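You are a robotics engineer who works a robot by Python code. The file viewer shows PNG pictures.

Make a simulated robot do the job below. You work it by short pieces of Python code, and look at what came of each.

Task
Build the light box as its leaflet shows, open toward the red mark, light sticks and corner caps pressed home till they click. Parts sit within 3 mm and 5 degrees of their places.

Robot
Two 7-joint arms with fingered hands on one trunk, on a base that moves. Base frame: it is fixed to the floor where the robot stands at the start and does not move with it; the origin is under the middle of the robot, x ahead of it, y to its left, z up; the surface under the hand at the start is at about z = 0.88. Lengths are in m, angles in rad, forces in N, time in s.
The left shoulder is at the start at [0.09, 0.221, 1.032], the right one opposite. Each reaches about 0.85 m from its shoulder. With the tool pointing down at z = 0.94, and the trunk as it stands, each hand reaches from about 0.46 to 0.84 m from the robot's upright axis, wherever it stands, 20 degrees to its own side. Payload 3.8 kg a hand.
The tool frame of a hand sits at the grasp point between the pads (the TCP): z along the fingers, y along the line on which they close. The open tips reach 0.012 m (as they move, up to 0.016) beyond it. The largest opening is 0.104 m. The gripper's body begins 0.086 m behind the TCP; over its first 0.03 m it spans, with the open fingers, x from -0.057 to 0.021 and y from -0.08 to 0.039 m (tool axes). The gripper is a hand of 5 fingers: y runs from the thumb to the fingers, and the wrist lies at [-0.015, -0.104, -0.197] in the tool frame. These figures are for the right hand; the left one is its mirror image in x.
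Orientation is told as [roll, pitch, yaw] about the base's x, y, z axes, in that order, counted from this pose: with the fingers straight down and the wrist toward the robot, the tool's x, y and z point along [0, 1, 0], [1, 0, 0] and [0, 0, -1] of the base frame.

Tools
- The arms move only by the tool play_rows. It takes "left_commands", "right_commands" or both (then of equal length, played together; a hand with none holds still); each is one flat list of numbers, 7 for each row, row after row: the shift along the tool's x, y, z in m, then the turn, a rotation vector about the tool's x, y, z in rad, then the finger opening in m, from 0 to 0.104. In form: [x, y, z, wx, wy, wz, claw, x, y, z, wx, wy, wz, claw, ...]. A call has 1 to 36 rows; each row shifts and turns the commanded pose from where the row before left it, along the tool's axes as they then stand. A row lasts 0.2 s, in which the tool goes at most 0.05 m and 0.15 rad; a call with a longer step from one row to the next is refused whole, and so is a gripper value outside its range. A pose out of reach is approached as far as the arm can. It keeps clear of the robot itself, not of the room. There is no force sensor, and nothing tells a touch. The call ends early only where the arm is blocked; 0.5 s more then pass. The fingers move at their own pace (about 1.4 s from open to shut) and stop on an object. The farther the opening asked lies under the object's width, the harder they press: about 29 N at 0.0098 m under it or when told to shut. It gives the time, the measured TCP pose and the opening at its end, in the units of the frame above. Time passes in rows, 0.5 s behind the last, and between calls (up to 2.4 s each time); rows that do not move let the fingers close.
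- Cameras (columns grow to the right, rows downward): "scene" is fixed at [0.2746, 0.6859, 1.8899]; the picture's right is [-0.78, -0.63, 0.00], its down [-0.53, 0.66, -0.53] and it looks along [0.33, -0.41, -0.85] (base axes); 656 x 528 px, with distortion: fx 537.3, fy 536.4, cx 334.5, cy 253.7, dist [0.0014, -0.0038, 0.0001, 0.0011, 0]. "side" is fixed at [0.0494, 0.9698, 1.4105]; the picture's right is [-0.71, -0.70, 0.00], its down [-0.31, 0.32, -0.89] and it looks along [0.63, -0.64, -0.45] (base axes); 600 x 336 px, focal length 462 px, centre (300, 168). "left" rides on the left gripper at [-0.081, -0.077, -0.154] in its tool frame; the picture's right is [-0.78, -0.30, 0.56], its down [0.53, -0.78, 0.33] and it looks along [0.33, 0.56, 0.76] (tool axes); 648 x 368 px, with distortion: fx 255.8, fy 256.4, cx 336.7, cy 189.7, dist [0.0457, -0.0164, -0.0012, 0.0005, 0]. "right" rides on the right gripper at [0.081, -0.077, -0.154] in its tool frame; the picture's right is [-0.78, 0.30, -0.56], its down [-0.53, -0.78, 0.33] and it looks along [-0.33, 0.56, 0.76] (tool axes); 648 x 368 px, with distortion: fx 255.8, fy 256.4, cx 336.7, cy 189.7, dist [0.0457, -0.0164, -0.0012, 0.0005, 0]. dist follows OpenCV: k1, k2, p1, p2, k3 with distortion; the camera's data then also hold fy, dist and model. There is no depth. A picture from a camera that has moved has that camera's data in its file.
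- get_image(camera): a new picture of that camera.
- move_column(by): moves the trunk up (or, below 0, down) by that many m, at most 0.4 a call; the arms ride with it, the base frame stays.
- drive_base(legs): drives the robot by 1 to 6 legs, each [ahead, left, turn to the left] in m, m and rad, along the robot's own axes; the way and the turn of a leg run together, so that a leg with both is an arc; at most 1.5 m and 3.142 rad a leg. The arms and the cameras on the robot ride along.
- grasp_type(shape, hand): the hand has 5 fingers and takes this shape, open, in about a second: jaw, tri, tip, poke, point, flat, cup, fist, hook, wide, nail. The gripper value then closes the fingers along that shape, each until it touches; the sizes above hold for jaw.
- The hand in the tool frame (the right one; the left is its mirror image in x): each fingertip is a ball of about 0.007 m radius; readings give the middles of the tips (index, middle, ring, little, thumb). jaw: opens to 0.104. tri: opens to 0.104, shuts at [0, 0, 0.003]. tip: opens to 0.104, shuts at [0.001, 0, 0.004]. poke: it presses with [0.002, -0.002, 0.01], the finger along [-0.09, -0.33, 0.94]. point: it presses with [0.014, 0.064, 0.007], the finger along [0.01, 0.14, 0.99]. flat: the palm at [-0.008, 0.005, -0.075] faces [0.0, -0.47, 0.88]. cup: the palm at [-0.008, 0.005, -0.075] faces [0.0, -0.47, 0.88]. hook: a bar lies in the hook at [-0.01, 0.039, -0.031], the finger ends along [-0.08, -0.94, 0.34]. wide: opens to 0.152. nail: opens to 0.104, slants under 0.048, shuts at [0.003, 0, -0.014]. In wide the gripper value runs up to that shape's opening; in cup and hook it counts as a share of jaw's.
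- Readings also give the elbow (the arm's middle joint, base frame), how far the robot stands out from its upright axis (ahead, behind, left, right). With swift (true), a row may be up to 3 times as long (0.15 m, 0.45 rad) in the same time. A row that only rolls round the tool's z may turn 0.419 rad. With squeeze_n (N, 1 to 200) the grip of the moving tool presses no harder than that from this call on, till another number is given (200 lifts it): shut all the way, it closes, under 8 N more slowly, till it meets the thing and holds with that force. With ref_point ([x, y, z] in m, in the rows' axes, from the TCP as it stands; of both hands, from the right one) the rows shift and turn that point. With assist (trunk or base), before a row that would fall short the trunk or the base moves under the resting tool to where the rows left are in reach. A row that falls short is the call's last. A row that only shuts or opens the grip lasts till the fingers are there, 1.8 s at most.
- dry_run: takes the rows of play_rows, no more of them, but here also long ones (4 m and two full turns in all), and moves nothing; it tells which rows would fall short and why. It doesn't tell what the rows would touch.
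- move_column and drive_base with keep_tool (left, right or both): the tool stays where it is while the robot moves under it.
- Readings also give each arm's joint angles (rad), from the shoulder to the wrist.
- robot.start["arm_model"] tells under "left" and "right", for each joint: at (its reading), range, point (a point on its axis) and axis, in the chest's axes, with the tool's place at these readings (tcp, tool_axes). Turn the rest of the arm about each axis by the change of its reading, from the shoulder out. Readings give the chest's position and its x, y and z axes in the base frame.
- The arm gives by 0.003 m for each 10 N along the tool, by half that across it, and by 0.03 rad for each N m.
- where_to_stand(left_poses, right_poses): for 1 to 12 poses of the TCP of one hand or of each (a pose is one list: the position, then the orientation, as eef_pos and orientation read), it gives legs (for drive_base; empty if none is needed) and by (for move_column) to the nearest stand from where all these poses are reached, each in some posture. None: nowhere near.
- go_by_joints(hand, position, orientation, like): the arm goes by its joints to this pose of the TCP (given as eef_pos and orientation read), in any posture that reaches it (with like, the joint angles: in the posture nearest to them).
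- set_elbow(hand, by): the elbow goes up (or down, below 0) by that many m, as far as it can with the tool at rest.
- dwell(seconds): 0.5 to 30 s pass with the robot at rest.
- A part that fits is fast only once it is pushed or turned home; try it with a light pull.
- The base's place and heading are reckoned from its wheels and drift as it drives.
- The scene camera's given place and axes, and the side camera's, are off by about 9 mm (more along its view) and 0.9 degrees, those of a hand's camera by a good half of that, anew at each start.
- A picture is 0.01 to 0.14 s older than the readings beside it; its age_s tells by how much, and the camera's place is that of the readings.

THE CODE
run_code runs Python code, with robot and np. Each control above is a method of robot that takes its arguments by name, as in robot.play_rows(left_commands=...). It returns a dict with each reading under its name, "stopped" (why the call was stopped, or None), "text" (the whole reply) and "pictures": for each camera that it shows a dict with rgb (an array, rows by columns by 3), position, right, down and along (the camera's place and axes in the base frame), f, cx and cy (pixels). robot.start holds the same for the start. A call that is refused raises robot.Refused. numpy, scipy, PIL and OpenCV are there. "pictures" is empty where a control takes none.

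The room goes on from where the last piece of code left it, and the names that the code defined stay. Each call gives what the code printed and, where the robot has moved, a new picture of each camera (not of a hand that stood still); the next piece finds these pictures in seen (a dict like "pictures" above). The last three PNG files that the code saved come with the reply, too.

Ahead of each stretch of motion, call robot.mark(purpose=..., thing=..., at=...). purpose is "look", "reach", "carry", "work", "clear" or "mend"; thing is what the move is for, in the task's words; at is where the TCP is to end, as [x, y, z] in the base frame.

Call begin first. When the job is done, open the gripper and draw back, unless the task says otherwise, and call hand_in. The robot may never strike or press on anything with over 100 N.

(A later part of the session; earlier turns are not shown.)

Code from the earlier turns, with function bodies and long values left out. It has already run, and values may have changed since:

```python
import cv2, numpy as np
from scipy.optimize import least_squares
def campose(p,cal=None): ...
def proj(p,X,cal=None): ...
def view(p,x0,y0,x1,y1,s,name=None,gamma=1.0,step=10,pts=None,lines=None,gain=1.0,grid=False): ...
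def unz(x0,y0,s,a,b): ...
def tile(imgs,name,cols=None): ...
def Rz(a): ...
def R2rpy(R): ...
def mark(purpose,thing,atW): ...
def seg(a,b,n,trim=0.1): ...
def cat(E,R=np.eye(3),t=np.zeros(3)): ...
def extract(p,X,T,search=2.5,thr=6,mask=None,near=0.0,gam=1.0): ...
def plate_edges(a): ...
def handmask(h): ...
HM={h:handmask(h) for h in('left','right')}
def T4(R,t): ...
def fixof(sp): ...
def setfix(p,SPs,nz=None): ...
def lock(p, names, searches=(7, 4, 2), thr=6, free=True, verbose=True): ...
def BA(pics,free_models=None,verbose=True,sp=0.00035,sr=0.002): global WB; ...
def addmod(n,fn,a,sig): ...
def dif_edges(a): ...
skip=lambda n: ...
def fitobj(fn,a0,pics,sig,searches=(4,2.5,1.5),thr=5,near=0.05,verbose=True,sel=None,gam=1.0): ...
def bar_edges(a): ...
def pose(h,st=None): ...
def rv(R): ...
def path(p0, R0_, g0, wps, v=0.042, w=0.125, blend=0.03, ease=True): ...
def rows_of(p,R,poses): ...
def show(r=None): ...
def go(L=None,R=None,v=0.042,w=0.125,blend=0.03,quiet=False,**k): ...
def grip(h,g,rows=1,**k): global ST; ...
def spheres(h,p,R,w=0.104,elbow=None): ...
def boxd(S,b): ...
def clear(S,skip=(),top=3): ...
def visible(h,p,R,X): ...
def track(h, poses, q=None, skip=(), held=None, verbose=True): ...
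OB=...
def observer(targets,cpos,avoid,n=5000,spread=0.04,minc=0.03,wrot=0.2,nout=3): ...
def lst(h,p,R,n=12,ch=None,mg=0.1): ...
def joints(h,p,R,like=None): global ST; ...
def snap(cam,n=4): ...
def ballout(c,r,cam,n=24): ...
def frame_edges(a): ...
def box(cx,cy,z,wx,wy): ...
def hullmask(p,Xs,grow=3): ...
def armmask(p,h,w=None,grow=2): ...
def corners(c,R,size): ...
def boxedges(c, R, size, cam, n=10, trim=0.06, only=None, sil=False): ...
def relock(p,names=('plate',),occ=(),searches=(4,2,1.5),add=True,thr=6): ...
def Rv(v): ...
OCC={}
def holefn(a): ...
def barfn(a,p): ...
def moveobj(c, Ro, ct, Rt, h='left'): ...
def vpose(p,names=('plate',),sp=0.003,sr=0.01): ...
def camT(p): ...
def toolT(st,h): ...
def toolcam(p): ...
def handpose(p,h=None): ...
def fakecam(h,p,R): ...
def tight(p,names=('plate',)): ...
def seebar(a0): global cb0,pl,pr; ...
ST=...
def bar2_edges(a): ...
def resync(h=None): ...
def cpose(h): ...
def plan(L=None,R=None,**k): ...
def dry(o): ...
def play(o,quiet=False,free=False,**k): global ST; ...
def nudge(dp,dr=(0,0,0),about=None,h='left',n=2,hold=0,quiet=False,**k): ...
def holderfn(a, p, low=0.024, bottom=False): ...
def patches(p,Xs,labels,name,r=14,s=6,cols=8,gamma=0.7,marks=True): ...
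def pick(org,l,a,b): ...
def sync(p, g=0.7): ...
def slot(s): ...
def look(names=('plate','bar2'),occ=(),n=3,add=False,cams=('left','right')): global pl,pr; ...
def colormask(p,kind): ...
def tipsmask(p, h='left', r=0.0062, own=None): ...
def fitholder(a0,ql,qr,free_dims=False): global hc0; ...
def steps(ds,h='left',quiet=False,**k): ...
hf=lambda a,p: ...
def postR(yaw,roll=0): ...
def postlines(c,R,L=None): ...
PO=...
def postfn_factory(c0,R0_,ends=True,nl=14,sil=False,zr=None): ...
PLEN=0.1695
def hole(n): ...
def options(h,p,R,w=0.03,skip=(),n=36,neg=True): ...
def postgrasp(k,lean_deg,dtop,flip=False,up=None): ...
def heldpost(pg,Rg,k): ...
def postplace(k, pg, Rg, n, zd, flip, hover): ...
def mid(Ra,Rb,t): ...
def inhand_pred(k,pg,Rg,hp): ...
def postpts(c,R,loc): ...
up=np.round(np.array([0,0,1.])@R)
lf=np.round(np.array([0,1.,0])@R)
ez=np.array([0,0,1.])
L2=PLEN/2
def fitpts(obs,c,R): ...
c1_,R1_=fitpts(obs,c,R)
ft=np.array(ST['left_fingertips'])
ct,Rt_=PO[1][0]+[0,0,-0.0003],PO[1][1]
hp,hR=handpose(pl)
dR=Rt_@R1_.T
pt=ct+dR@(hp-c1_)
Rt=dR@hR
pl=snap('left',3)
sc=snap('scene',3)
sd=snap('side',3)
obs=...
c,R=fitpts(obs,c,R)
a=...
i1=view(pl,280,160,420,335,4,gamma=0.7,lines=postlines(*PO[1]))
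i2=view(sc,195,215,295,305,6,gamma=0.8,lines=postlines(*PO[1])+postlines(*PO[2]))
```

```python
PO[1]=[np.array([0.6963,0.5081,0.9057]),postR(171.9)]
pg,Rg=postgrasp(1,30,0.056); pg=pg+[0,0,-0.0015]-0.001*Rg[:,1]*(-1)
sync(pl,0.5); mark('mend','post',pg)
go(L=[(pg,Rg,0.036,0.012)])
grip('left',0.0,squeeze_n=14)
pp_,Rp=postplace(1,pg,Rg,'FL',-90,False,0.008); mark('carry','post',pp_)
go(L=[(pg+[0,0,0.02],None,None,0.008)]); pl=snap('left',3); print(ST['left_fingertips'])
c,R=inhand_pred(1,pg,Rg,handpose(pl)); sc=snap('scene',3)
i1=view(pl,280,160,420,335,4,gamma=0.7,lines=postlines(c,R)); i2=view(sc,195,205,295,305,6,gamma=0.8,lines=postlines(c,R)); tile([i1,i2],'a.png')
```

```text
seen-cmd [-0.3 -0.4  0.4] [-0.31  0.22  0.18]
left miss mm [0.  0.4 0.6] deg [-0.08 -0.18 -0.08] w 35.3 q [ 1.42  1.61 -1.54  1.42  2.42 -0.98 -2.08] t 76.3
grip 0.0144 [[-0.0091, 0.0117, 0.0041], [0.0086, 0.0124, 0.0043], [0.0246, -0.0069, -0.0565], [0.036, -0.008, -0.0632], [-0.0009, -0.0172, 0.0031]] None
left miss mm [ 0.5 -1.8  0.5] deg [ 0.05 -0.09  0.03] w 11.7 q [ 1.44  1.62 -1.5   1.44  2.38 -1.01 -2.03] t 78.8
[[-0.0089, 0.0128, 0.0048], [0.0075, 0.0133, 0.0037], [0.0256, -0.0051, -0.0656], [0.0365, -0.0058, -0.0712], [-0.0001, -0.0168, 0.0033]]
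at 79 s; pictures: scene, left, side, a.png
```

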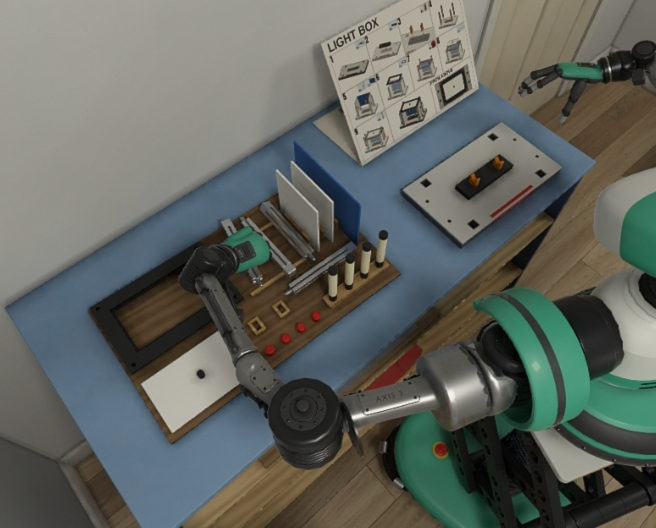

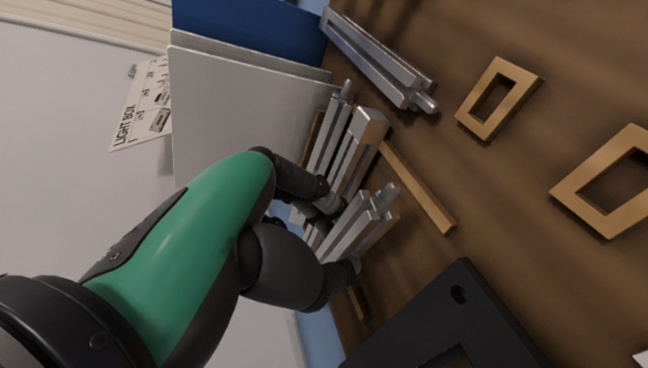

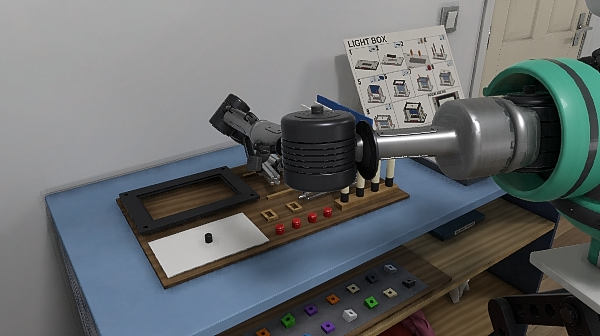

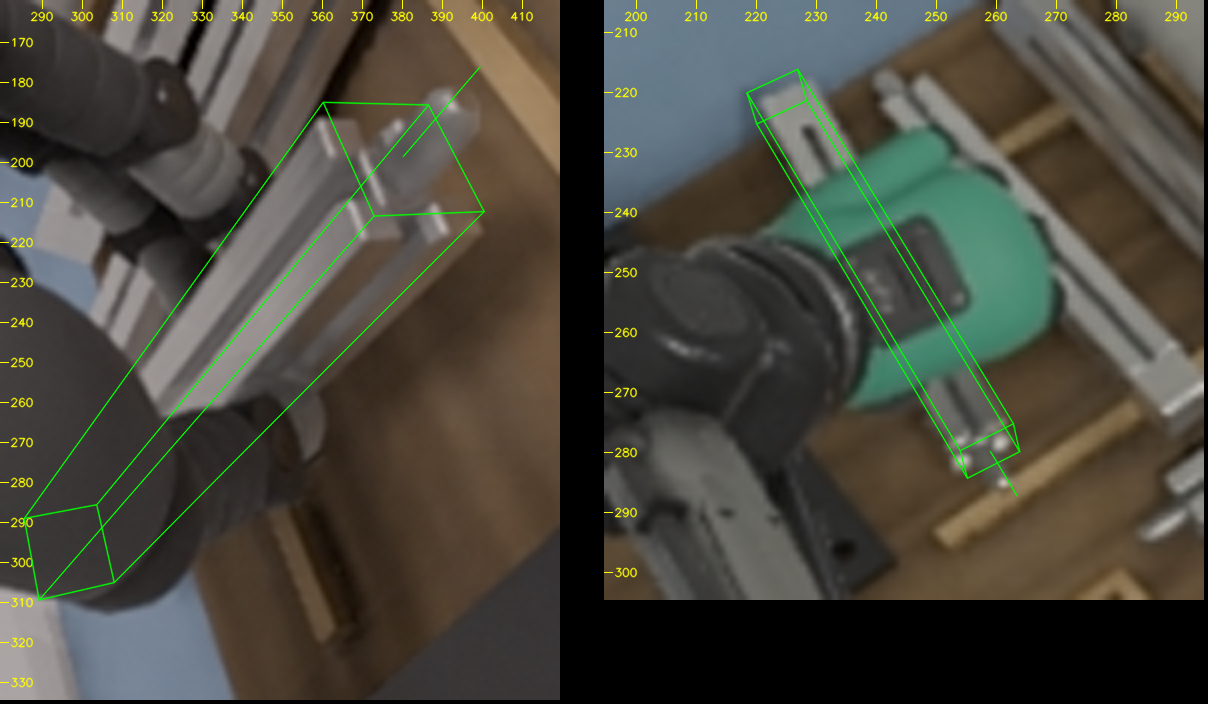

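```python
pp_,Rp=postplace(1,pg,Rg,'FL',-90,False,0.012); print(pp_,np.degrees(R2rpy(Rp)))
o=plan(L=[(pg+[0,0,0.06],None,None,0.03),(pg+[-0.01,0,0.17],mid(Rg,Rp,0.1)),((0.62,0.40,1.18),mid(Rg,Rp,0.4)),((0.59,0.16,1.19),mid(Rg,Rp,0.9)),(pp_+[0,0,0.06],Rp),(pp_,Rp,None,0.02)])
o['left']+=[o['left'][-1]]*2
q=track('left',o['left'],held=heldpost(pg,Rg,1),skip=('tray','table','plate')); q=track('left',path(pp_,Rp,0.03,[(pp_-[0,0,0.034],Rp)]),q)
if dry(o):
    play(o,free=True); print(ST['left_fingertips'])
    c,R=inhand_pred(1,pg,Rg,cpose('left')); ql,qr=look(occ=[corners(c,R,(0.035,0.035,0.21))]); sc=snap('scene',3)
    i1=view(ql,230,130,450,368,3,gamma=0.7,step=20,lines=postlines(c,R)); i2=view(qr,110,0,260,150,5,gamma=0.8,step=20,lines=postlines(c,R)); tile([i1,i2],'a.png')
```

```text
[0.5901 0.0687 1.0328] [-60.   0.  -0.]
left n 28 bad [] margin 0.37 end q [ 1.4   1.1  -1.4   2.12  0.58 -0.63  2.18] elbow [0.39 0.56 1.13] clear [(40, 'blue', 0, 14, 'held'), (43, 'blue', 0, 15, 'held'), (45, 'w2', 0, 13, 'held'), (46, 'st4', 3, 25)]
left n 1 bad [] margin 0.41 end q [ 1.32  1.09 -1.41  2.1   0.45 -0.59  2.24] elbow [0.38 0.56 1.11] clear [(16, 'st4', 3, 0)]
dry 28 rows: every row is in reach
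left miss mm [-2.5  0.6  0.5] deg [ 0.13 -0.   -0.32] w 11.7 q [ 1.41  1.11 -1.41  2.13  0.58 -0.63  2.18] t 84.5
[[-0.0085, 0.0117, 0.005], [0.008, 0.0128, 0.0029], [0.0245, -0.0044, -0.0647], [0.0371, -0.0053, -0.0709], [-0.0001, -0.0168, 0.0033]]
left {'plate': 59, 'bar2': 7} d [ 0.7  0.1 -0.6  0.3  0.6 -0.9]
right {'plate': 118, 'bar2': 7} d [-0.6  0.3 -0.   0.3 -0.1 -1.6]
at 85 s; pictures: scene, left, side, a.png
```

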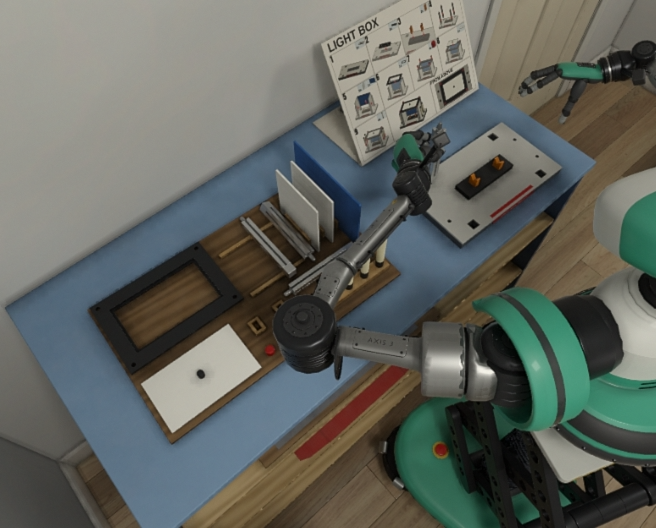

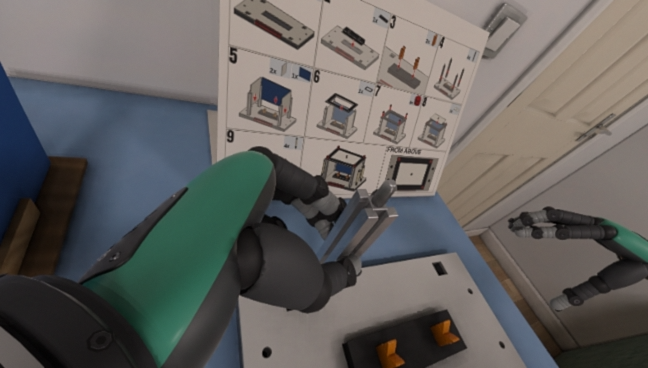

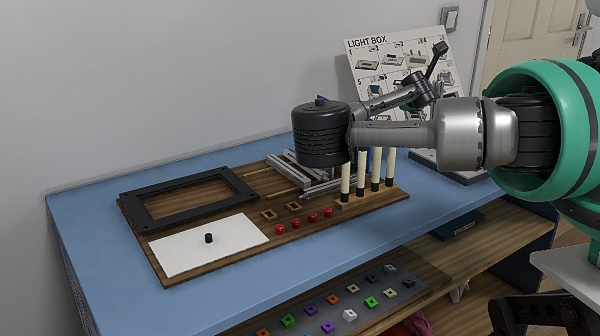

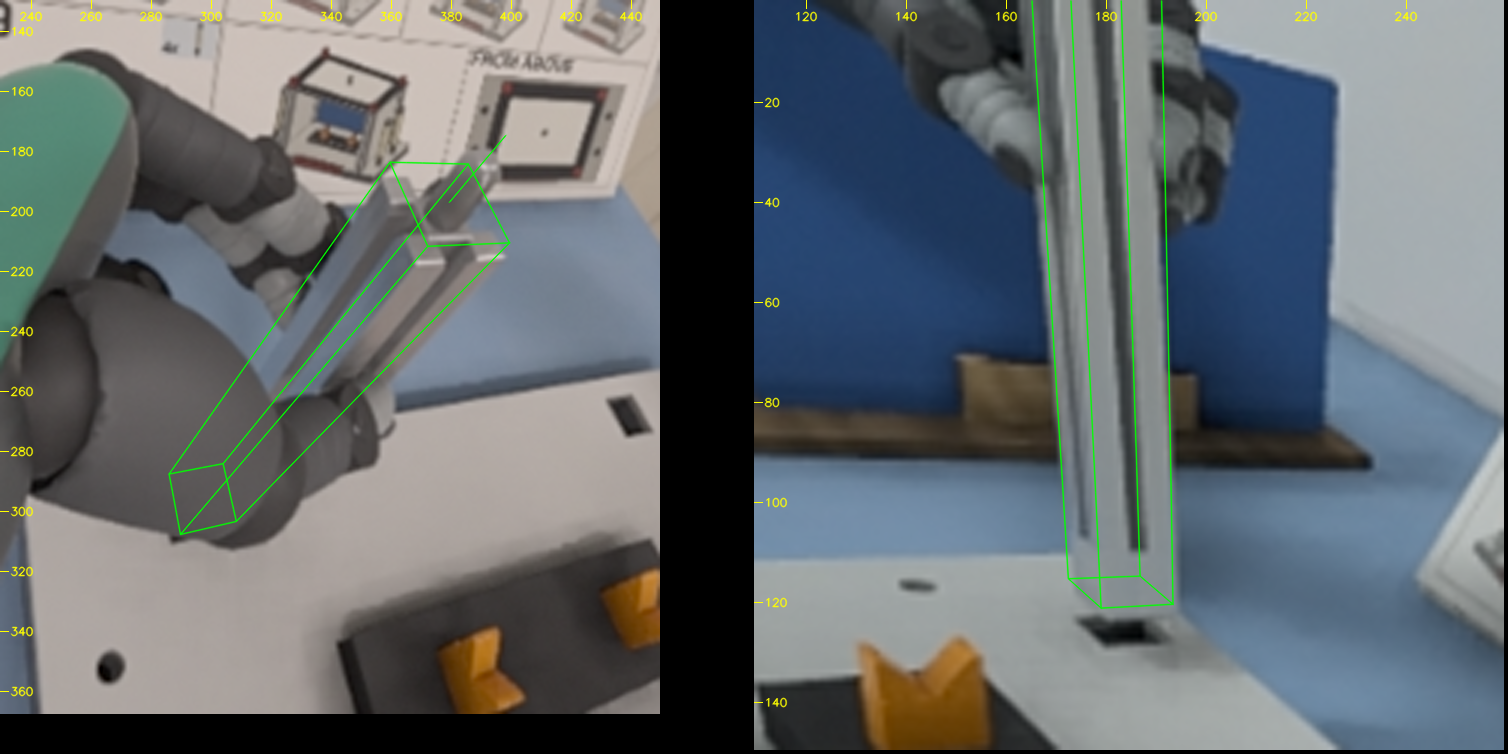

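```python
lib8=r'''
def postmodel(c0,R0_,lips=True,nl=16):
    def fn(a,p):
        R=Rv(a[3:6])@R0_; w,L,g,fl=a[6]/2,a[7]/2,a[8]/2,a[9]; v=(campose(p)[1]-c0)@R0_; E=[]
        vis={(ax,s):s*v[ax]>0.012 for ax in(0,1) for s in(-1,1)}
        for sx in(-1,1):
            for sy in(-1,1):
                if vis[0,sx] or vis[1,sy]: E.append(seg((sx*w,sy*w,-L),(sx*w,sy*w,L),nl+6,0.03))
        for (ax,s),ok in vis.items():
            if not ok: continue
            def P(t,z):
                q=np.zeros(3); q[ax]=s*w; q[1-ax]=t; q[2]=z; return q
            E.append(seg(P(-w,-L),P(w,-L),5,0.15))
            face=abs(v[ax])/np.hypot(v[0],v[1])
            if face>0.45:
                if lips:
                    for t in(-g,g): E.append(seg(P(t,-L+fl),P(t,L-0.006),nl,0.04))
                E.append(seg(P(-g,-L+fl),P(g,-L+fl),3,0.35))
            for t in(-1,1): E.append(seg(P(t*(g+0.003),L),P(t*w,L),2,0.3))
        if v[2]>0.09:
            for (ax,s),ok in vis.items():
                if ok: continue
                for t in(-1,1):
                    q0=np.zeros(3);q0[ax]=s*w;q0[2]=L;q1=q0.copy();q0[1-ax]=t*(g+0.003);q1[1-ax]=t*w; E.append(seg(q0,q1,2,0.3))
        return cat(E,R,a[:3])
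    return fn
PD=[0.02,0.1695,0.0046,0.02]
def ownmask(p):
    # own hand as now shut on something
    m=np.zeros((368,648),np.uint8)
    poly=[(0,270),(70,275),(120,235),(215,160),(255,142),(290,155),(322,175),(345,195),(345,215),(330,232),(322,243),(300,235),(322,258),(348,252),(364,258),(364,280),(330,302),(310,315),(285,312),(240,302),(185,367),(0,367)]
    cv2.fillPoly(m,[np.array(poly,np.int32)],1); return cv2.dilate(m,np.ones((3,3),np.uint8))>0
def fitpost(c,R,pics,free=False,searches=(3,2,1.2),sig=(0.004,0.05),name='a.png',thr=3,lips=True,zoom=(4,5)):
    fn=postmodel(c,R,lips)
    a=fitobj(fn,[*c,0,0,0,*PD],pics,[sig[0]]*3+[sig[1]]*3+([.0002,.001,.0005,.001] if free else [1e-5]*4),searches=searches,thr=thr,near=0.12,sel=True)
    c2,R2=a[:3],Rv(a[3:6])@R; ims=[]
    for q,z in zip(pics,zoom):
        X,T=fn(a,q); I,U,N,G=extract(q,X,T,1.0,thr); uv=proj(q,X[I]); lo=uv.min(0)-14; hi=uv.max(0)+14; z=min(z+3,800/(hi-lo).max())
        ims.append(view(q,*lo,*hi,max(2,int(z)),gamma=0.75,pts=X[I],step=20))
    if name: tile(ims,name)
    foot=c2-R2[:,2]*a[7]/2; k=np.round(np.arctan2(R2[1,0],R2[0,0])/(np.pi/2)); Rt=Rz(k*np.pi/2); err=rv(Rt@R2.T)
    print('foot',np.round(foot*1000,1),'turn needed deg',np.round(np.degrees(err),2)); return c2,R2,foot,err
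def otherfingers(p,own):
    pp,R=handpose(own); S=spheres('left',pp,R,own['st']['left_grip_width']); keep=list(range(0,16))+list(range(26,31)); t=campose(p)[1]
    return hullmask(p,[ballout(s[:3],s[3]*1.15,p,12) for s in S[keep] if np.linalg.norm(s[:3]-t)<np.linalg.norm(pp-t)+0.004],1)
'''
open('lib8.py','w').write(lib8); exec(lib8)
ql['mask']=ownmask(ql); qr['mask']=HM['right']|otherfingers(qr,ql)
c,R=inhand_pred(1,pg,Rg,handpose(ql))
c2,R2,foot,err=fitpost(c,R,[ql,qr],free=True,searches=(5,3,2,1.2)); print(hole('FL'))
```

```text
fit [ 585.8   64.3 1002.   -68.6   -4.5  -28.5   20.   168.9    4.8   19.1] sd [0.1 0.3 0.3 4.3 2.5 9.4 0.1 0.6 0.2 0.7] n [51, 82] med 0.11
foot [586.1  58.8 917.8] turn needed deg [3.76 0.24 1.92]
[0.5891 0.0671 0.9056]
at 85 s; pictures: a.png
```

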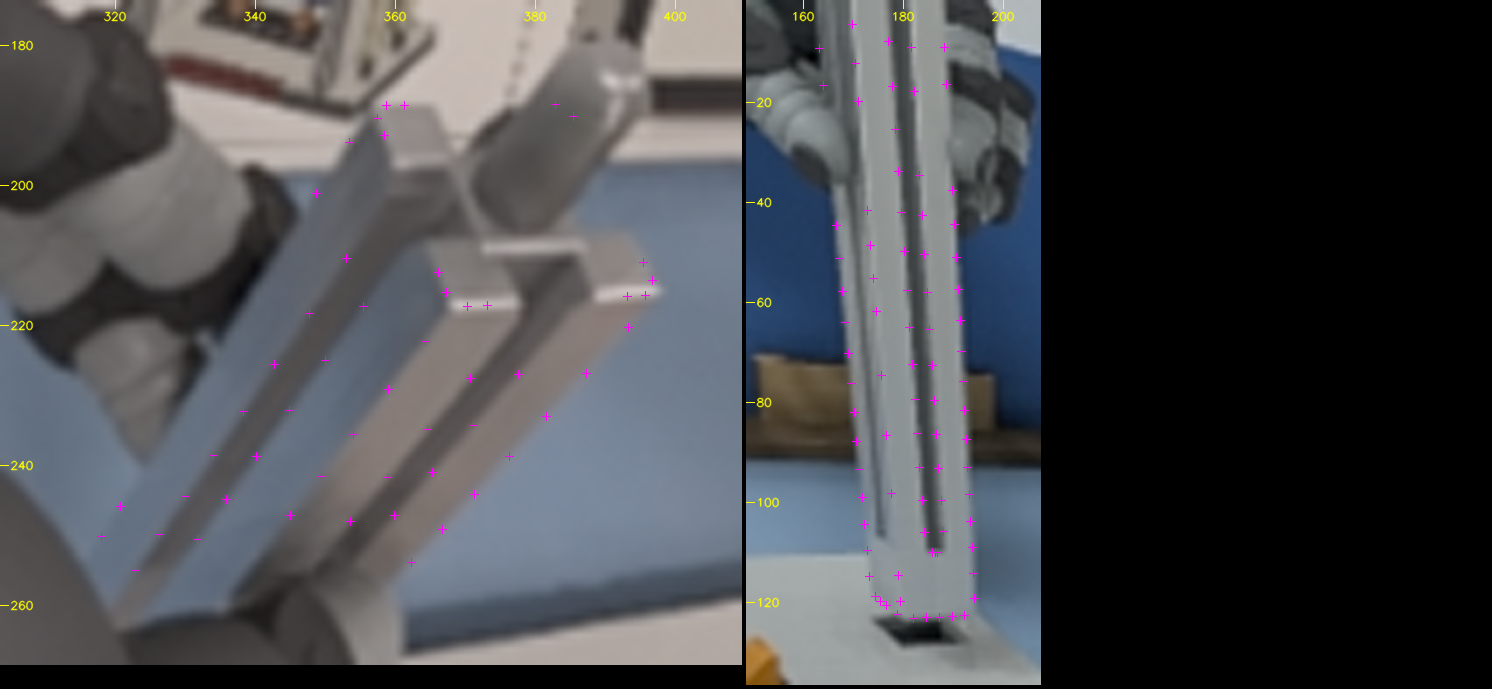

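```python
def seepost(c,R,free=False,mask=None,name='a.png',**k):
    global ql,qr
    ql,qr=look(occ=[corners(c,R,(0.026,0.026,0.2))])
    ql['mask']=(mask or ownmask)(ql); qr['mask']=HM['right']|otherfingers(qr,ql)
    out=fitpost(c,R,[ql,qr],free=free,name=name,**k); hp,hR=handpose(ql)
    print('hand',np.round(hp*1000,1),'in hand',np.round((out[0]-hp)@hR*1000,1),np.round(hR.T@out[1][:,2],3)); return out
def align(c,R,foot,err,target,n=3,hold=1):
    d=target-foot; nudge(d,err,about=foot,n=n,hold=hold); return target+Rv(err)@(c-foot),Rv(err)@R
PD=[0.02,0.1693,0.0047,0.0195]
mark('carry','post',cpose('left')[0]+[0,0,-0.03])
c,R=align(c2,R2,foot,err,hole('FL')+[0,0,0.003])
c2,R2,foot,err=seepost(c,R,free=True); print('off',np.round((hole('FL')-foot)*1000,1))
view(qr,165,100,205,135,16,'b.png',gamma=0.9,step=5,lines=[box(*hole('FL'),0.0208,0.0208),(box(0,0,-PD[1]/2,0.02,0.02)@R2.T+c2,(255,0,0))])
```

```text
nudge cmd [ 3.3  0.9 -8.8] read [ 4.1  0.1 -7.7] off [-1.1 -0.4  1.5] rot cmd [3.76 0.24 1.92] off [-0.29  0.09  0.01] w 0.0116
left {'plate': 58, 'bar2': 6} d [ 0.3  0.6 -0.7  0.8  0.9 -2.5]
right {'plate': 119, 'bar2': 7} d [-0.6  0.4 -0.1  0.3  0.2 -1.6]
fit [589.3  65.8 993.3 -14.2   0.5   0.8  20.  168.9   4.8  18.9] sd [0.1 0.3 0.3 4.3 2.4 9.6 0.1 0.6 0.2 0.7] n [49, 92] med 0.11
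foot [589.3  64.6 908.9] turn needed deg [ 0.81 -0.03 -0.04]
hand [ 591.2   69.4 1025.2] in hand [24.7 -1.8 20.5] [-0.825 -0.004 -0.565]
off [-0.2  2.5 -3.3]
at 85 s; pictures: scene, left, side, a.png, b.png
```

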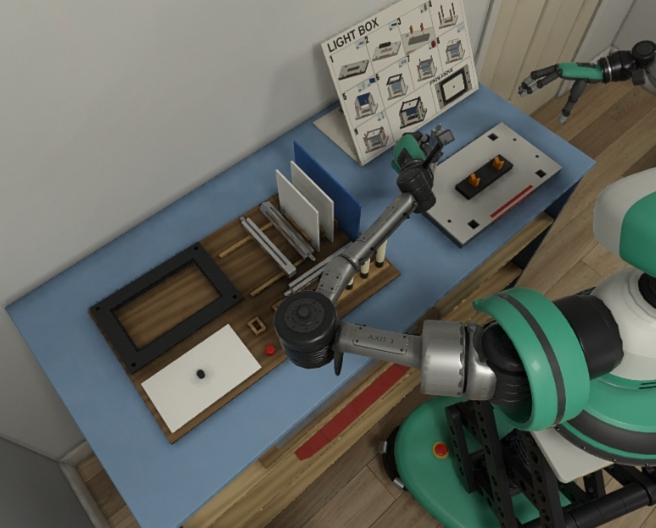

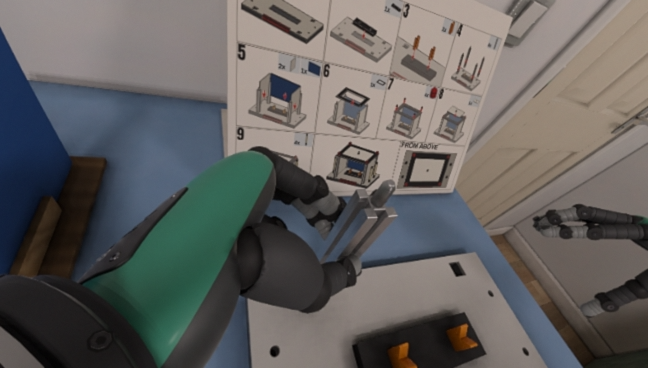

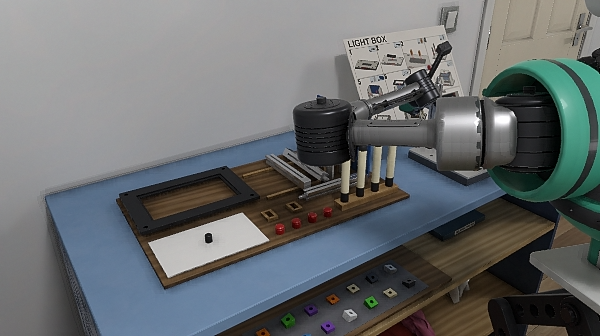

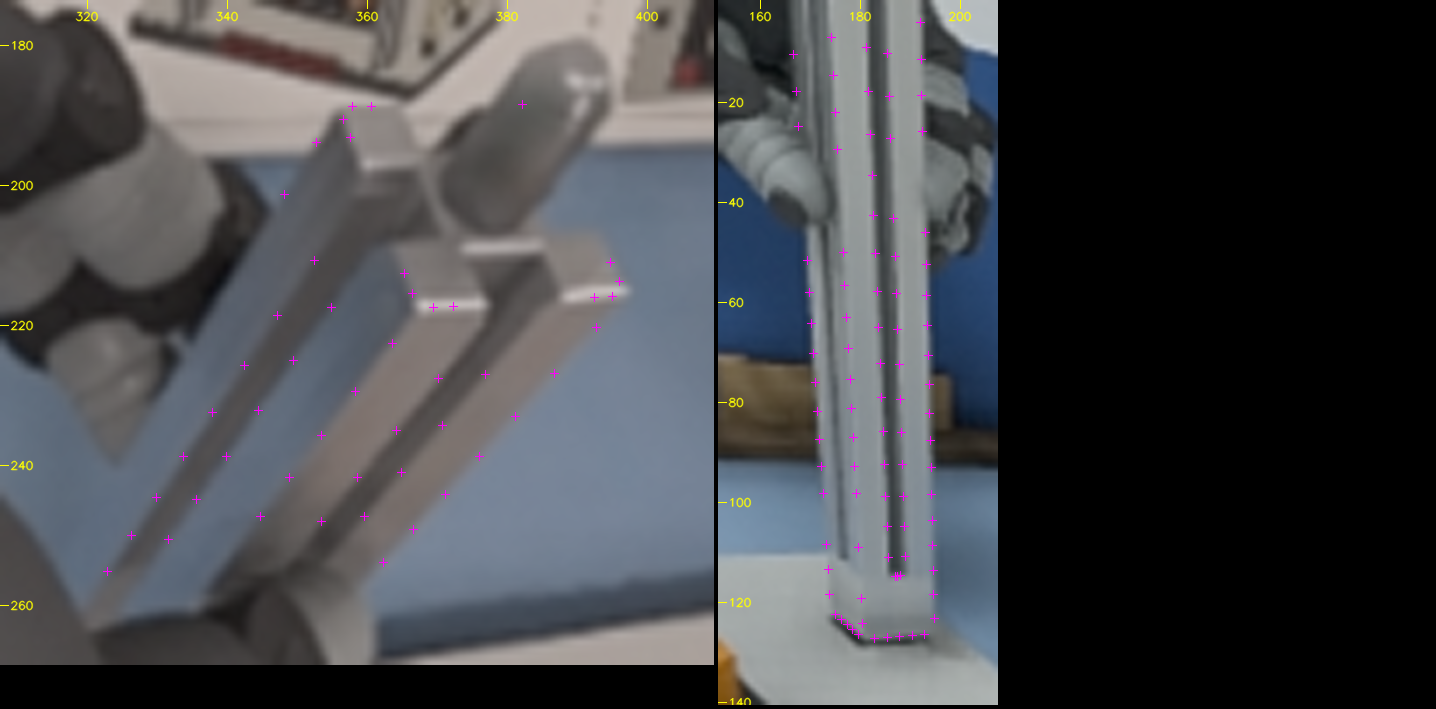

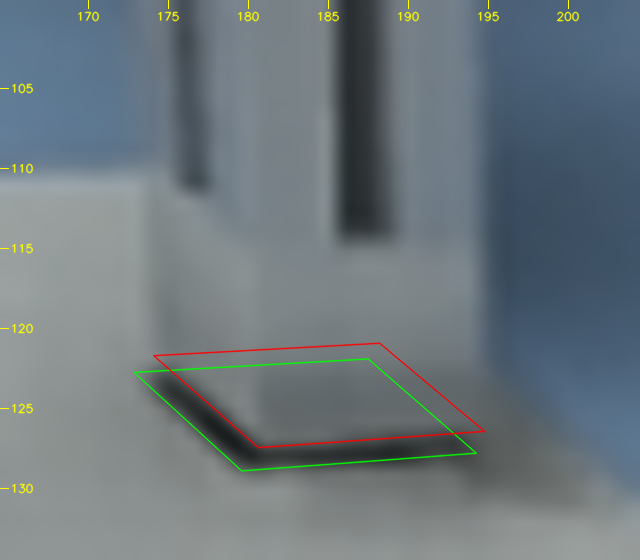

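```python
PD=[0.02,0.169,0.0048,0.019]
c,R=align(c2,R2,foot,err,hole('FL')+[0,0,0.002],n=2)
c2,R2,foot,err=seepost(c,R,name=None); d=hole('FL')-foot; print('off',np.round(d*1000,1))
if np.hypot(d[0],d[1])<0.001:
    off=steps([(d[0],d[1],0),(0,0,-0.001),(0,0,-0.0015),(0,0,-0.0015),(0,0,-0.002)])
    c2,R2,foot,err=seepost(c2+[d[0],d[1],-0.005],R2,name=None); print('off',np.round((hole('FL')-foot)*1000,1))
view(qr,165,100,205,135,12,'b.png',gamma=0.9,step=5,lines=[box(*hole('FL'),0.0208,0.0208)])
```

```text
nudge cmd [-0.2  0.9 -1.3] read [ 0.6  1.7 -2.6] off [-0.3  0.5  0.1] rot cmd [ 0.81 -0.03 -0.04] off [-0.01 -0.07  0.11] w 0.0116
left {'plate': 58, 'bar2': 8} d [-0.4 -1.8 -0.   0.5  1.8 -1.6]
right {'plate': 119, 'bar2': 7} d [-0.6  0.3 -0.2  0.3 -0.3 -1.6]
fit [590.2  67.8 992.1   6.6  -2.9   2.3  20.  169.    4.8  19. ] sd [0.1 0.2 0.3 3.9 2.1 8.9 0.  0.  0.  0. ] n [52, 92] med 0.12
foot [590.4  68.4 907.6] turn needed deg [-0.38  0.16 -0.13]
hand [ 592.    70.7 1024.1] in hand [24.7 -1.9 20.5] [-0.826 -0.005 -0.563]
off [-1.3 -1.3 -2. ]
at 86 s; pictures: scene, side, b.png
```

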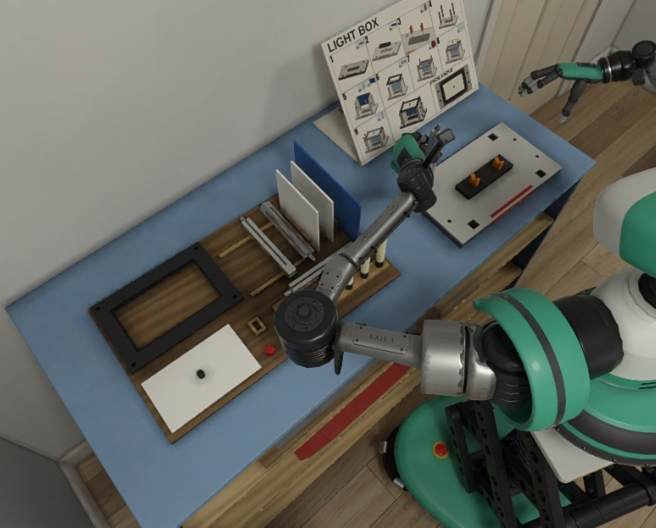

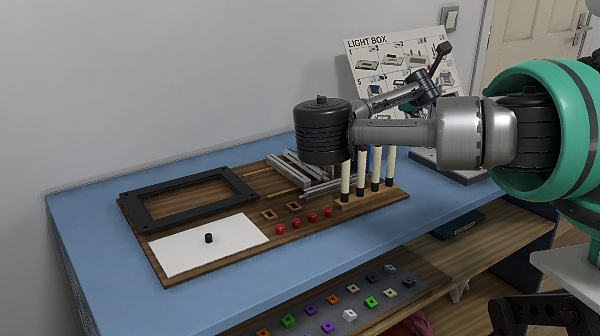

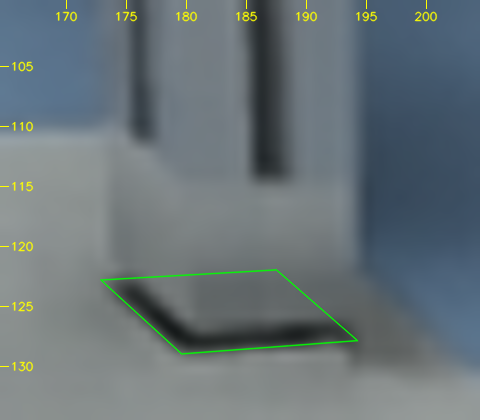

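```python
nudge([d[0],d[1],-0.0005],n=1,hold=1)
c2,R2,foot,err=seepost(c2+[d[0],d[1],-0.0005],R2,name=None); d=hole('FL')-foot; print('off',np.round(d*1000,1))
if np.hypot(d[0],d[1])<0.0008:
    off=steps([(d[0],d[1],0),(0,0,-0.001),(0,0,-0.0015),(0,0,-0.0015),(0,0,-0.0015)])
    c2,R2,foot,err=seepost(c2+[d[0],d[1],-0.004],R2,name=None); print('off',np.round((hole('FL')-foot)*1000,1))
view(qr,165,100,205,135,12,'b.png',gamma=0.9,step=5,lines=[box(*hole('FL'),0.0208,0.0208)])
```

```text
nudge cmd [-1.3 -1.3 -0.5] read [-1.5 -2.2 -0.2] off [-0.4 -0.5  0.4] rot cmd [0. 0. 0.] off [-0.   -0.19  0.11] w 0.0116
left {'plate': 59, 'bar2': 7} d [ 0.8 -0.3 -0.8 -1.4 -1.2 -2. ]
right {'plate': 119, 'bar2': 7} d [-0.7  0.3 -0.1  0.3 -0.1 -1.6]
fit [588.5  66.6 991.1  -1.4   0.6  -1.2  20.  169.    4.8  19. ] sd [0.1 0.2 0.3 3.8 2.2 8.9 0.  0.  0.  0. ] n [51, 90] med 0.12
foot [588.7  67.  906.6] turn needed deg [-0.3   0.13 -0.06]
hand [ 590.4   69.5 1023.1] in hand [24.7 -1.9 20.5] [-0.825 -0.003 -0.565]
off [ 0.4  0.1 -1. ]
steps read [ 0.5 -1.2 -5.8] off [-0.3 -1.8  0.1] [-0.01 -0.07  0.11] w 0.0116
left {'plate': 58, 'bar2': 8} d [-0.2 -0.2 -0.7  0.5  0.7 -0.5]
right {'plate': 119, 'bar2': 7} d [-0.7  0.3  0.1  0.  -0.  -1.7]
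fit [589.3  66.3 986.5   5.3   1.8   0.2  20.  169.    4.8  19. ] sd [0.1 0.2 0.3 3.7 2.2 9.1 0.  0.  0.  0. ] n [51, 90] med 0.12
foot [589.4  67.1 902. ] turn needed deg [-0.6   0.02 -0.07]
hand [ 591.4   68.9 1018.3] in hand [24.6 -2.  20.3] [-0.828 -0.003 -0.561]
off [-0.2  0.   3.6]
at 88 s; pictures: scene, left, side, b.png
```

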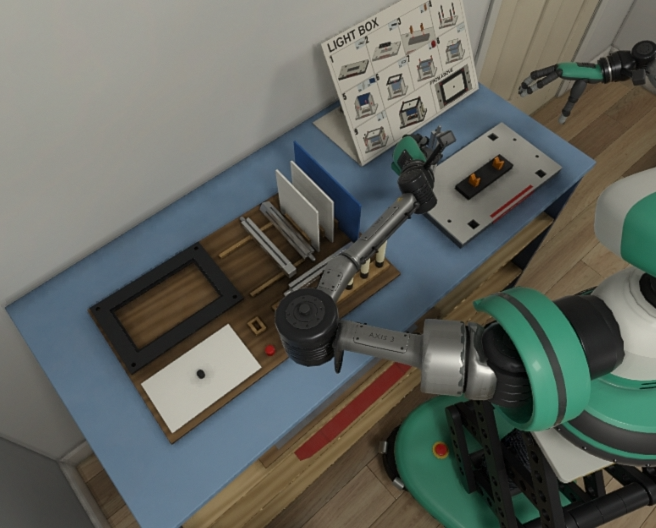

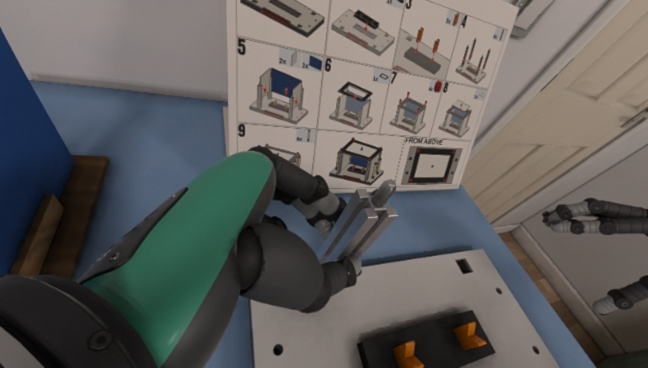

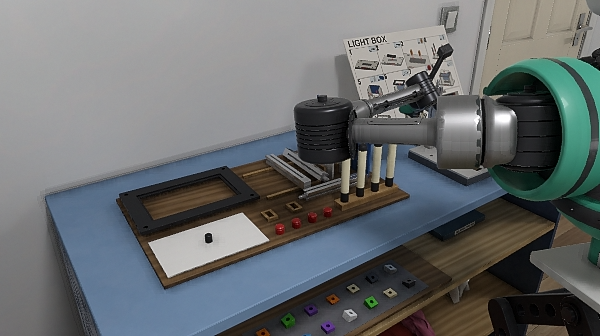

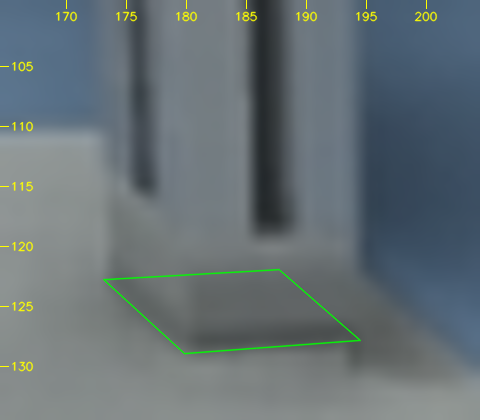

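```python
off=steps([(0,0.0003,-0.003),(0,0.0002,-0.004),(0,0,-0.004),(0,0,-0.004),(0,0,-0.002)])
c2,R2,foot,err=seepost(c2+[0,0,-0.016],R2,name=None); print('off',np.round((hole('FL')-foot)*1000,1))
view(qr,165,100,205,135,10,'b.png',gamma=0.9,step=5)
```

```text
steps read [  0.2   1.5 -16.8] off [-0.2 -0.8  0.3] [-0.12 -0.13  0.22] w 0.0112
left {'plate': 58, 'bar2': 9} d [ 0.8 -0.7 -0.2  0.3  1.4 -1.6]
right {'plate': 119, 'bar2': 7} d [-0.6  0.3 -0.   0.4  0.  -1.6]
fit [589.2  66.4 971.3  -3.3  -1.    9.3  20.  169.    4.8  19. ] sd [0.1 0.3 0.2 3.7 2.3 9.1 0.  0.  0.  0. ] n [53, 98] med 0.13
foot [589.3  67.  886.8] turn needed deg [-0.41  0.08 -0.6 ]
hand [ 591.6   69.6 1002.2] in hand [23.6 -2.5 20.2] [-0.827 -0.002 -0.562]
off [-0.2  0.2 18.7]
at 90 s; pictures: scene, left, side, b.png
```

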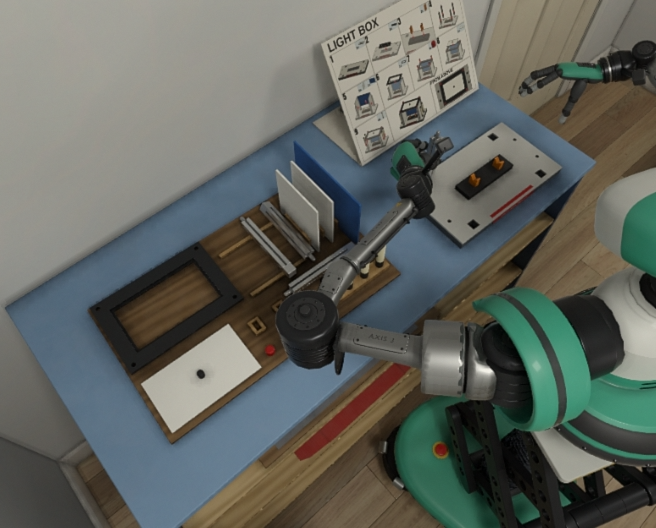

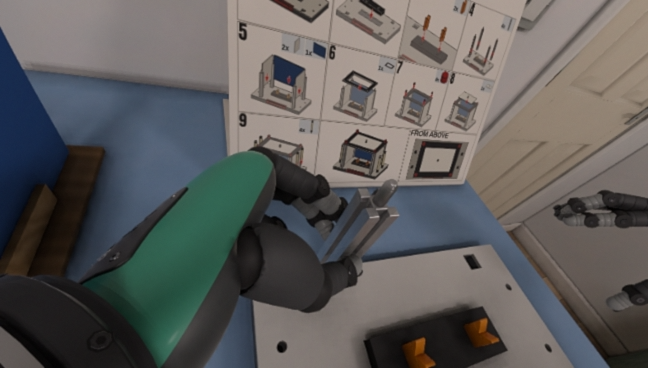

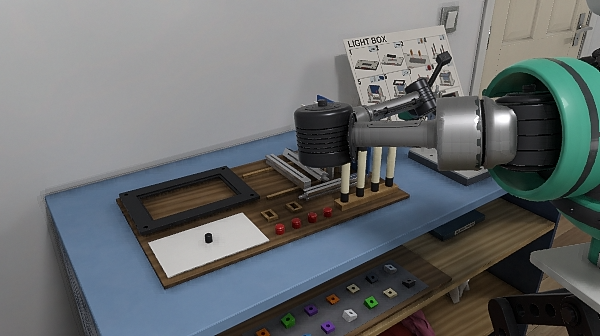

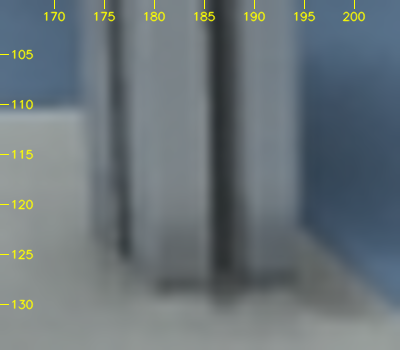

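```python
def postbox(n): h=hole(n); OB['p'+n]=(h[0]-.011,h[0]+.011,h[1]-.011,h[1]+.011,0.9,1.075); OCC['p'+n]=corners(h+[0,0,0.085],np.eye(3),(0.021,0.021,0.17))
postbox('FL')
p,R=cpose('left'); mark('clear','post',p+[0,0.04,0.05])
grip('left',0.042)
pg,Rg=postgrasp(2,0,0.058,flip=True); print(pg,np.degrees(R2rpy(Rg))); ph=pg+[0,0,0.04]
o=plan(L=[(p+[0,0.035,0.035],None,None,0.025),(p+[0,0.08,0.12],None),((0.64,0.33,1.15),mid(R,Rg,0.6)),((0.69,0.46,1.10),Rg,0.036),(ph,Rg,0.036,0.03)])
o['left']+=[o['left'][-1]]
q=track('left',o['left'],skip=('pFL',)); track('left',o['left'][3:],verbose=True); q=track('left',path(ph,Rg,0.036,[(pg,Rg)]),q,skip=('tray','table'))
for nm in('NR','FR'):
    pp_,Rp=postplace(2,pg,Rg,nm,0,True,0.012); print(nm,pp_,np.degrees(R2rpy(Rp)))
    c1=path(pg,Rg,0.0,[(pg+[0,0,0.05],None,None,0.02),(pg+[-0.03,0,0.19],None),((0.56,0.25,1.17),mid(Rg,Rp,0.3)),((0.46,-0.05,1.15),mid(Rg,Rp,0.8)),(pp_+[0,0,0.06],Rp),(pp_,Rp,None,0.02)])
    q2=track('left',c1,q,held=heldpost(pg,Rg,2),skip=('tray','table','plate')); q2=track('left',path(pp_,Rp,0.03,[(pp_-[0,0,0.031],Rp)]),q2)
dry(o)
```

```text
grip 0.0432 [[-0.009, 0.0283, 0.004], [0.0095, 0.029, 0.0042], [0.0257, -0.0061, -0.0568], [0.0366, -0.008, -0.0633], [0.0002, -0.0294, 0.0036]] None
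[0.704  0.4574 0.9094] [ -0.0489   0.2578 -90.3388]
left n 26 bad [] margin 0.23 end q [ 1.52  1.09 -1.32  0.83  2.09 -1.54 -1.51] elbow [0.39 0.55 1.15] clear [(35, 'w1', 18, 22), (35, 'w1', 23, 23), (35, 'w1', 23, 24), (35, 'w1', 23, 25)]
left n 23 bad [] margin 0.23 end q [ 1.52  1.09 -1.34  0.83  2.1  -1.54 -1.51] elbow [0.39 0.56 1.15] clear [(35, 'w1', 18, 19), (35, 'w1', 23, 20), (35, 'w1', 23, 21), (35, 'w1', 23, 22)]
left n 1 bad [] margin 0.52 end q [ 1.44  1.07 -1.33  0.8   2.11 -1.48 -1.57] elbow [0.39 0.55 1.13] clear [(35, 'w1', 23, 0)]
NR [ 0.4354 -0.1631  1.0291] [ 90.   0. -90.]
left n 27 bad [] margin 0.18 end q [ 1.78 -0.22 -1.98  1.68  0.04 -1.56  0.43] elbow [0.39 0.2  1.18] clear [(43, 'w1', 23, 2), (44, 'w1', 18, 3), (44, 'w1', 23, 0), (44, 'w1', 23, 1)]
left n 1 bad [] margin 0.16 end q [ 1.73 -0.24 -2.04  1.63  0.   -1.56  0.48] elbow [0.39 0.19 1.16] clear [(74, 'plate', 9, 0)]
FR [ 0.5856 -0.1631  1.0291] [ 90.   0. -90.]
left n 28 bad [] margin 0.19 end q [ 1.7  -0.02 -1.93  1.43 -0.1  -1.16  0.39] elbow [0.42 0.25 1.16] clear [(39, 'bar', 4, 27), (43, 'w1', 23, 2), (44, 'bar', 4, 26), (44, 'w1', 18, 3)]
left n 1 bad [] margin 0.36 end q [ 1.64 -0.04 -1.97  1.38 -0.16 -1.16  0.44] elbow [0.42 0.24 1.14] clear [(-17, 'plate', 4, 0)]
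dry 26 rows: every row is in reach
at 91 s; pictures: scene, left, side
```

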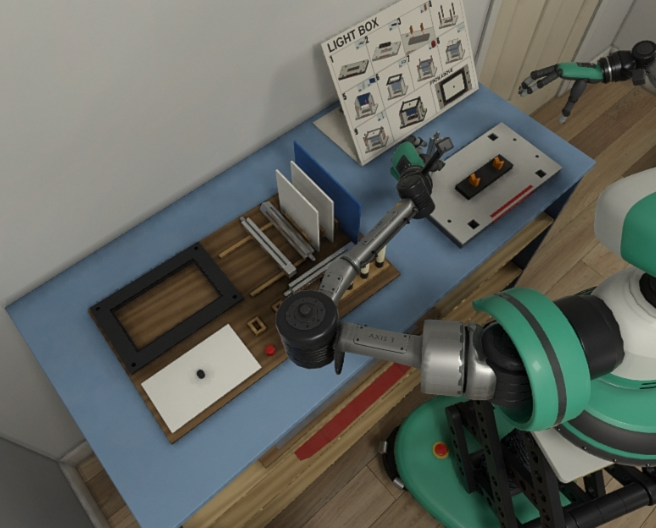

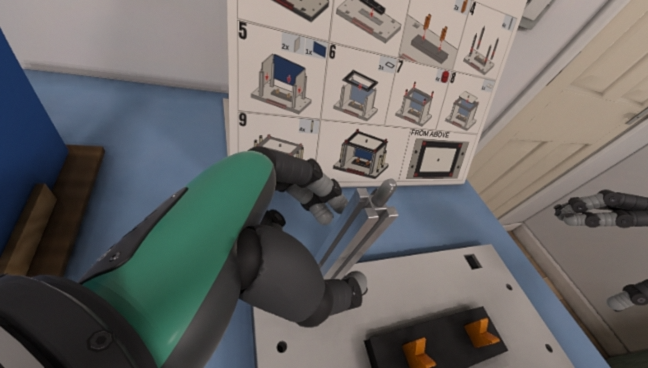

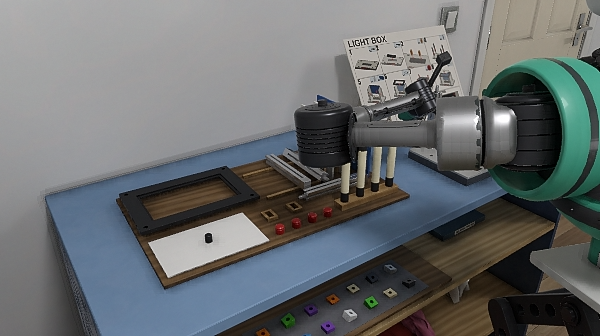

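```python
mark('reach','post',pg); play(o,free=True); pl=snap('left'); sc=snap('scene')
pp_,Rp=postplace(2,pg,Rg,'NR',0,True,0.012)
carry=[(pg+[0,0,0.05],None,None,0.02),(pg+[-0.03,0,0.19],None),((0.56,0.25,1.17),mid(Rg,Rp,0.3)),((0.46,-0.05,1.15),mid(Rg,Rp,0.8)),(pp_+[0,0,0.06],Rp),(pp_,Rp,None,0.02)]
dry(plan(L=carry+[(pp_-[0,0,0.032],Rp)]))
c,R=PO[2]; view(pl,250,60,500,330,4,'a.png',gamma=0.7,step=20,lines=postlines(c,R)+postlines(*PO[3]))
```

```text
left miss mm [-0.2 -0.7 -1.9] deg [-0.08  0.35  0.24] w 37.3 q [ 1.48  1.08 -1.25  0.84  2.05 -1.56 -1.49] t 96.7
dry 26 rows: every row is in reach
at 97 s; pictures: scene, left, side, a.png
```

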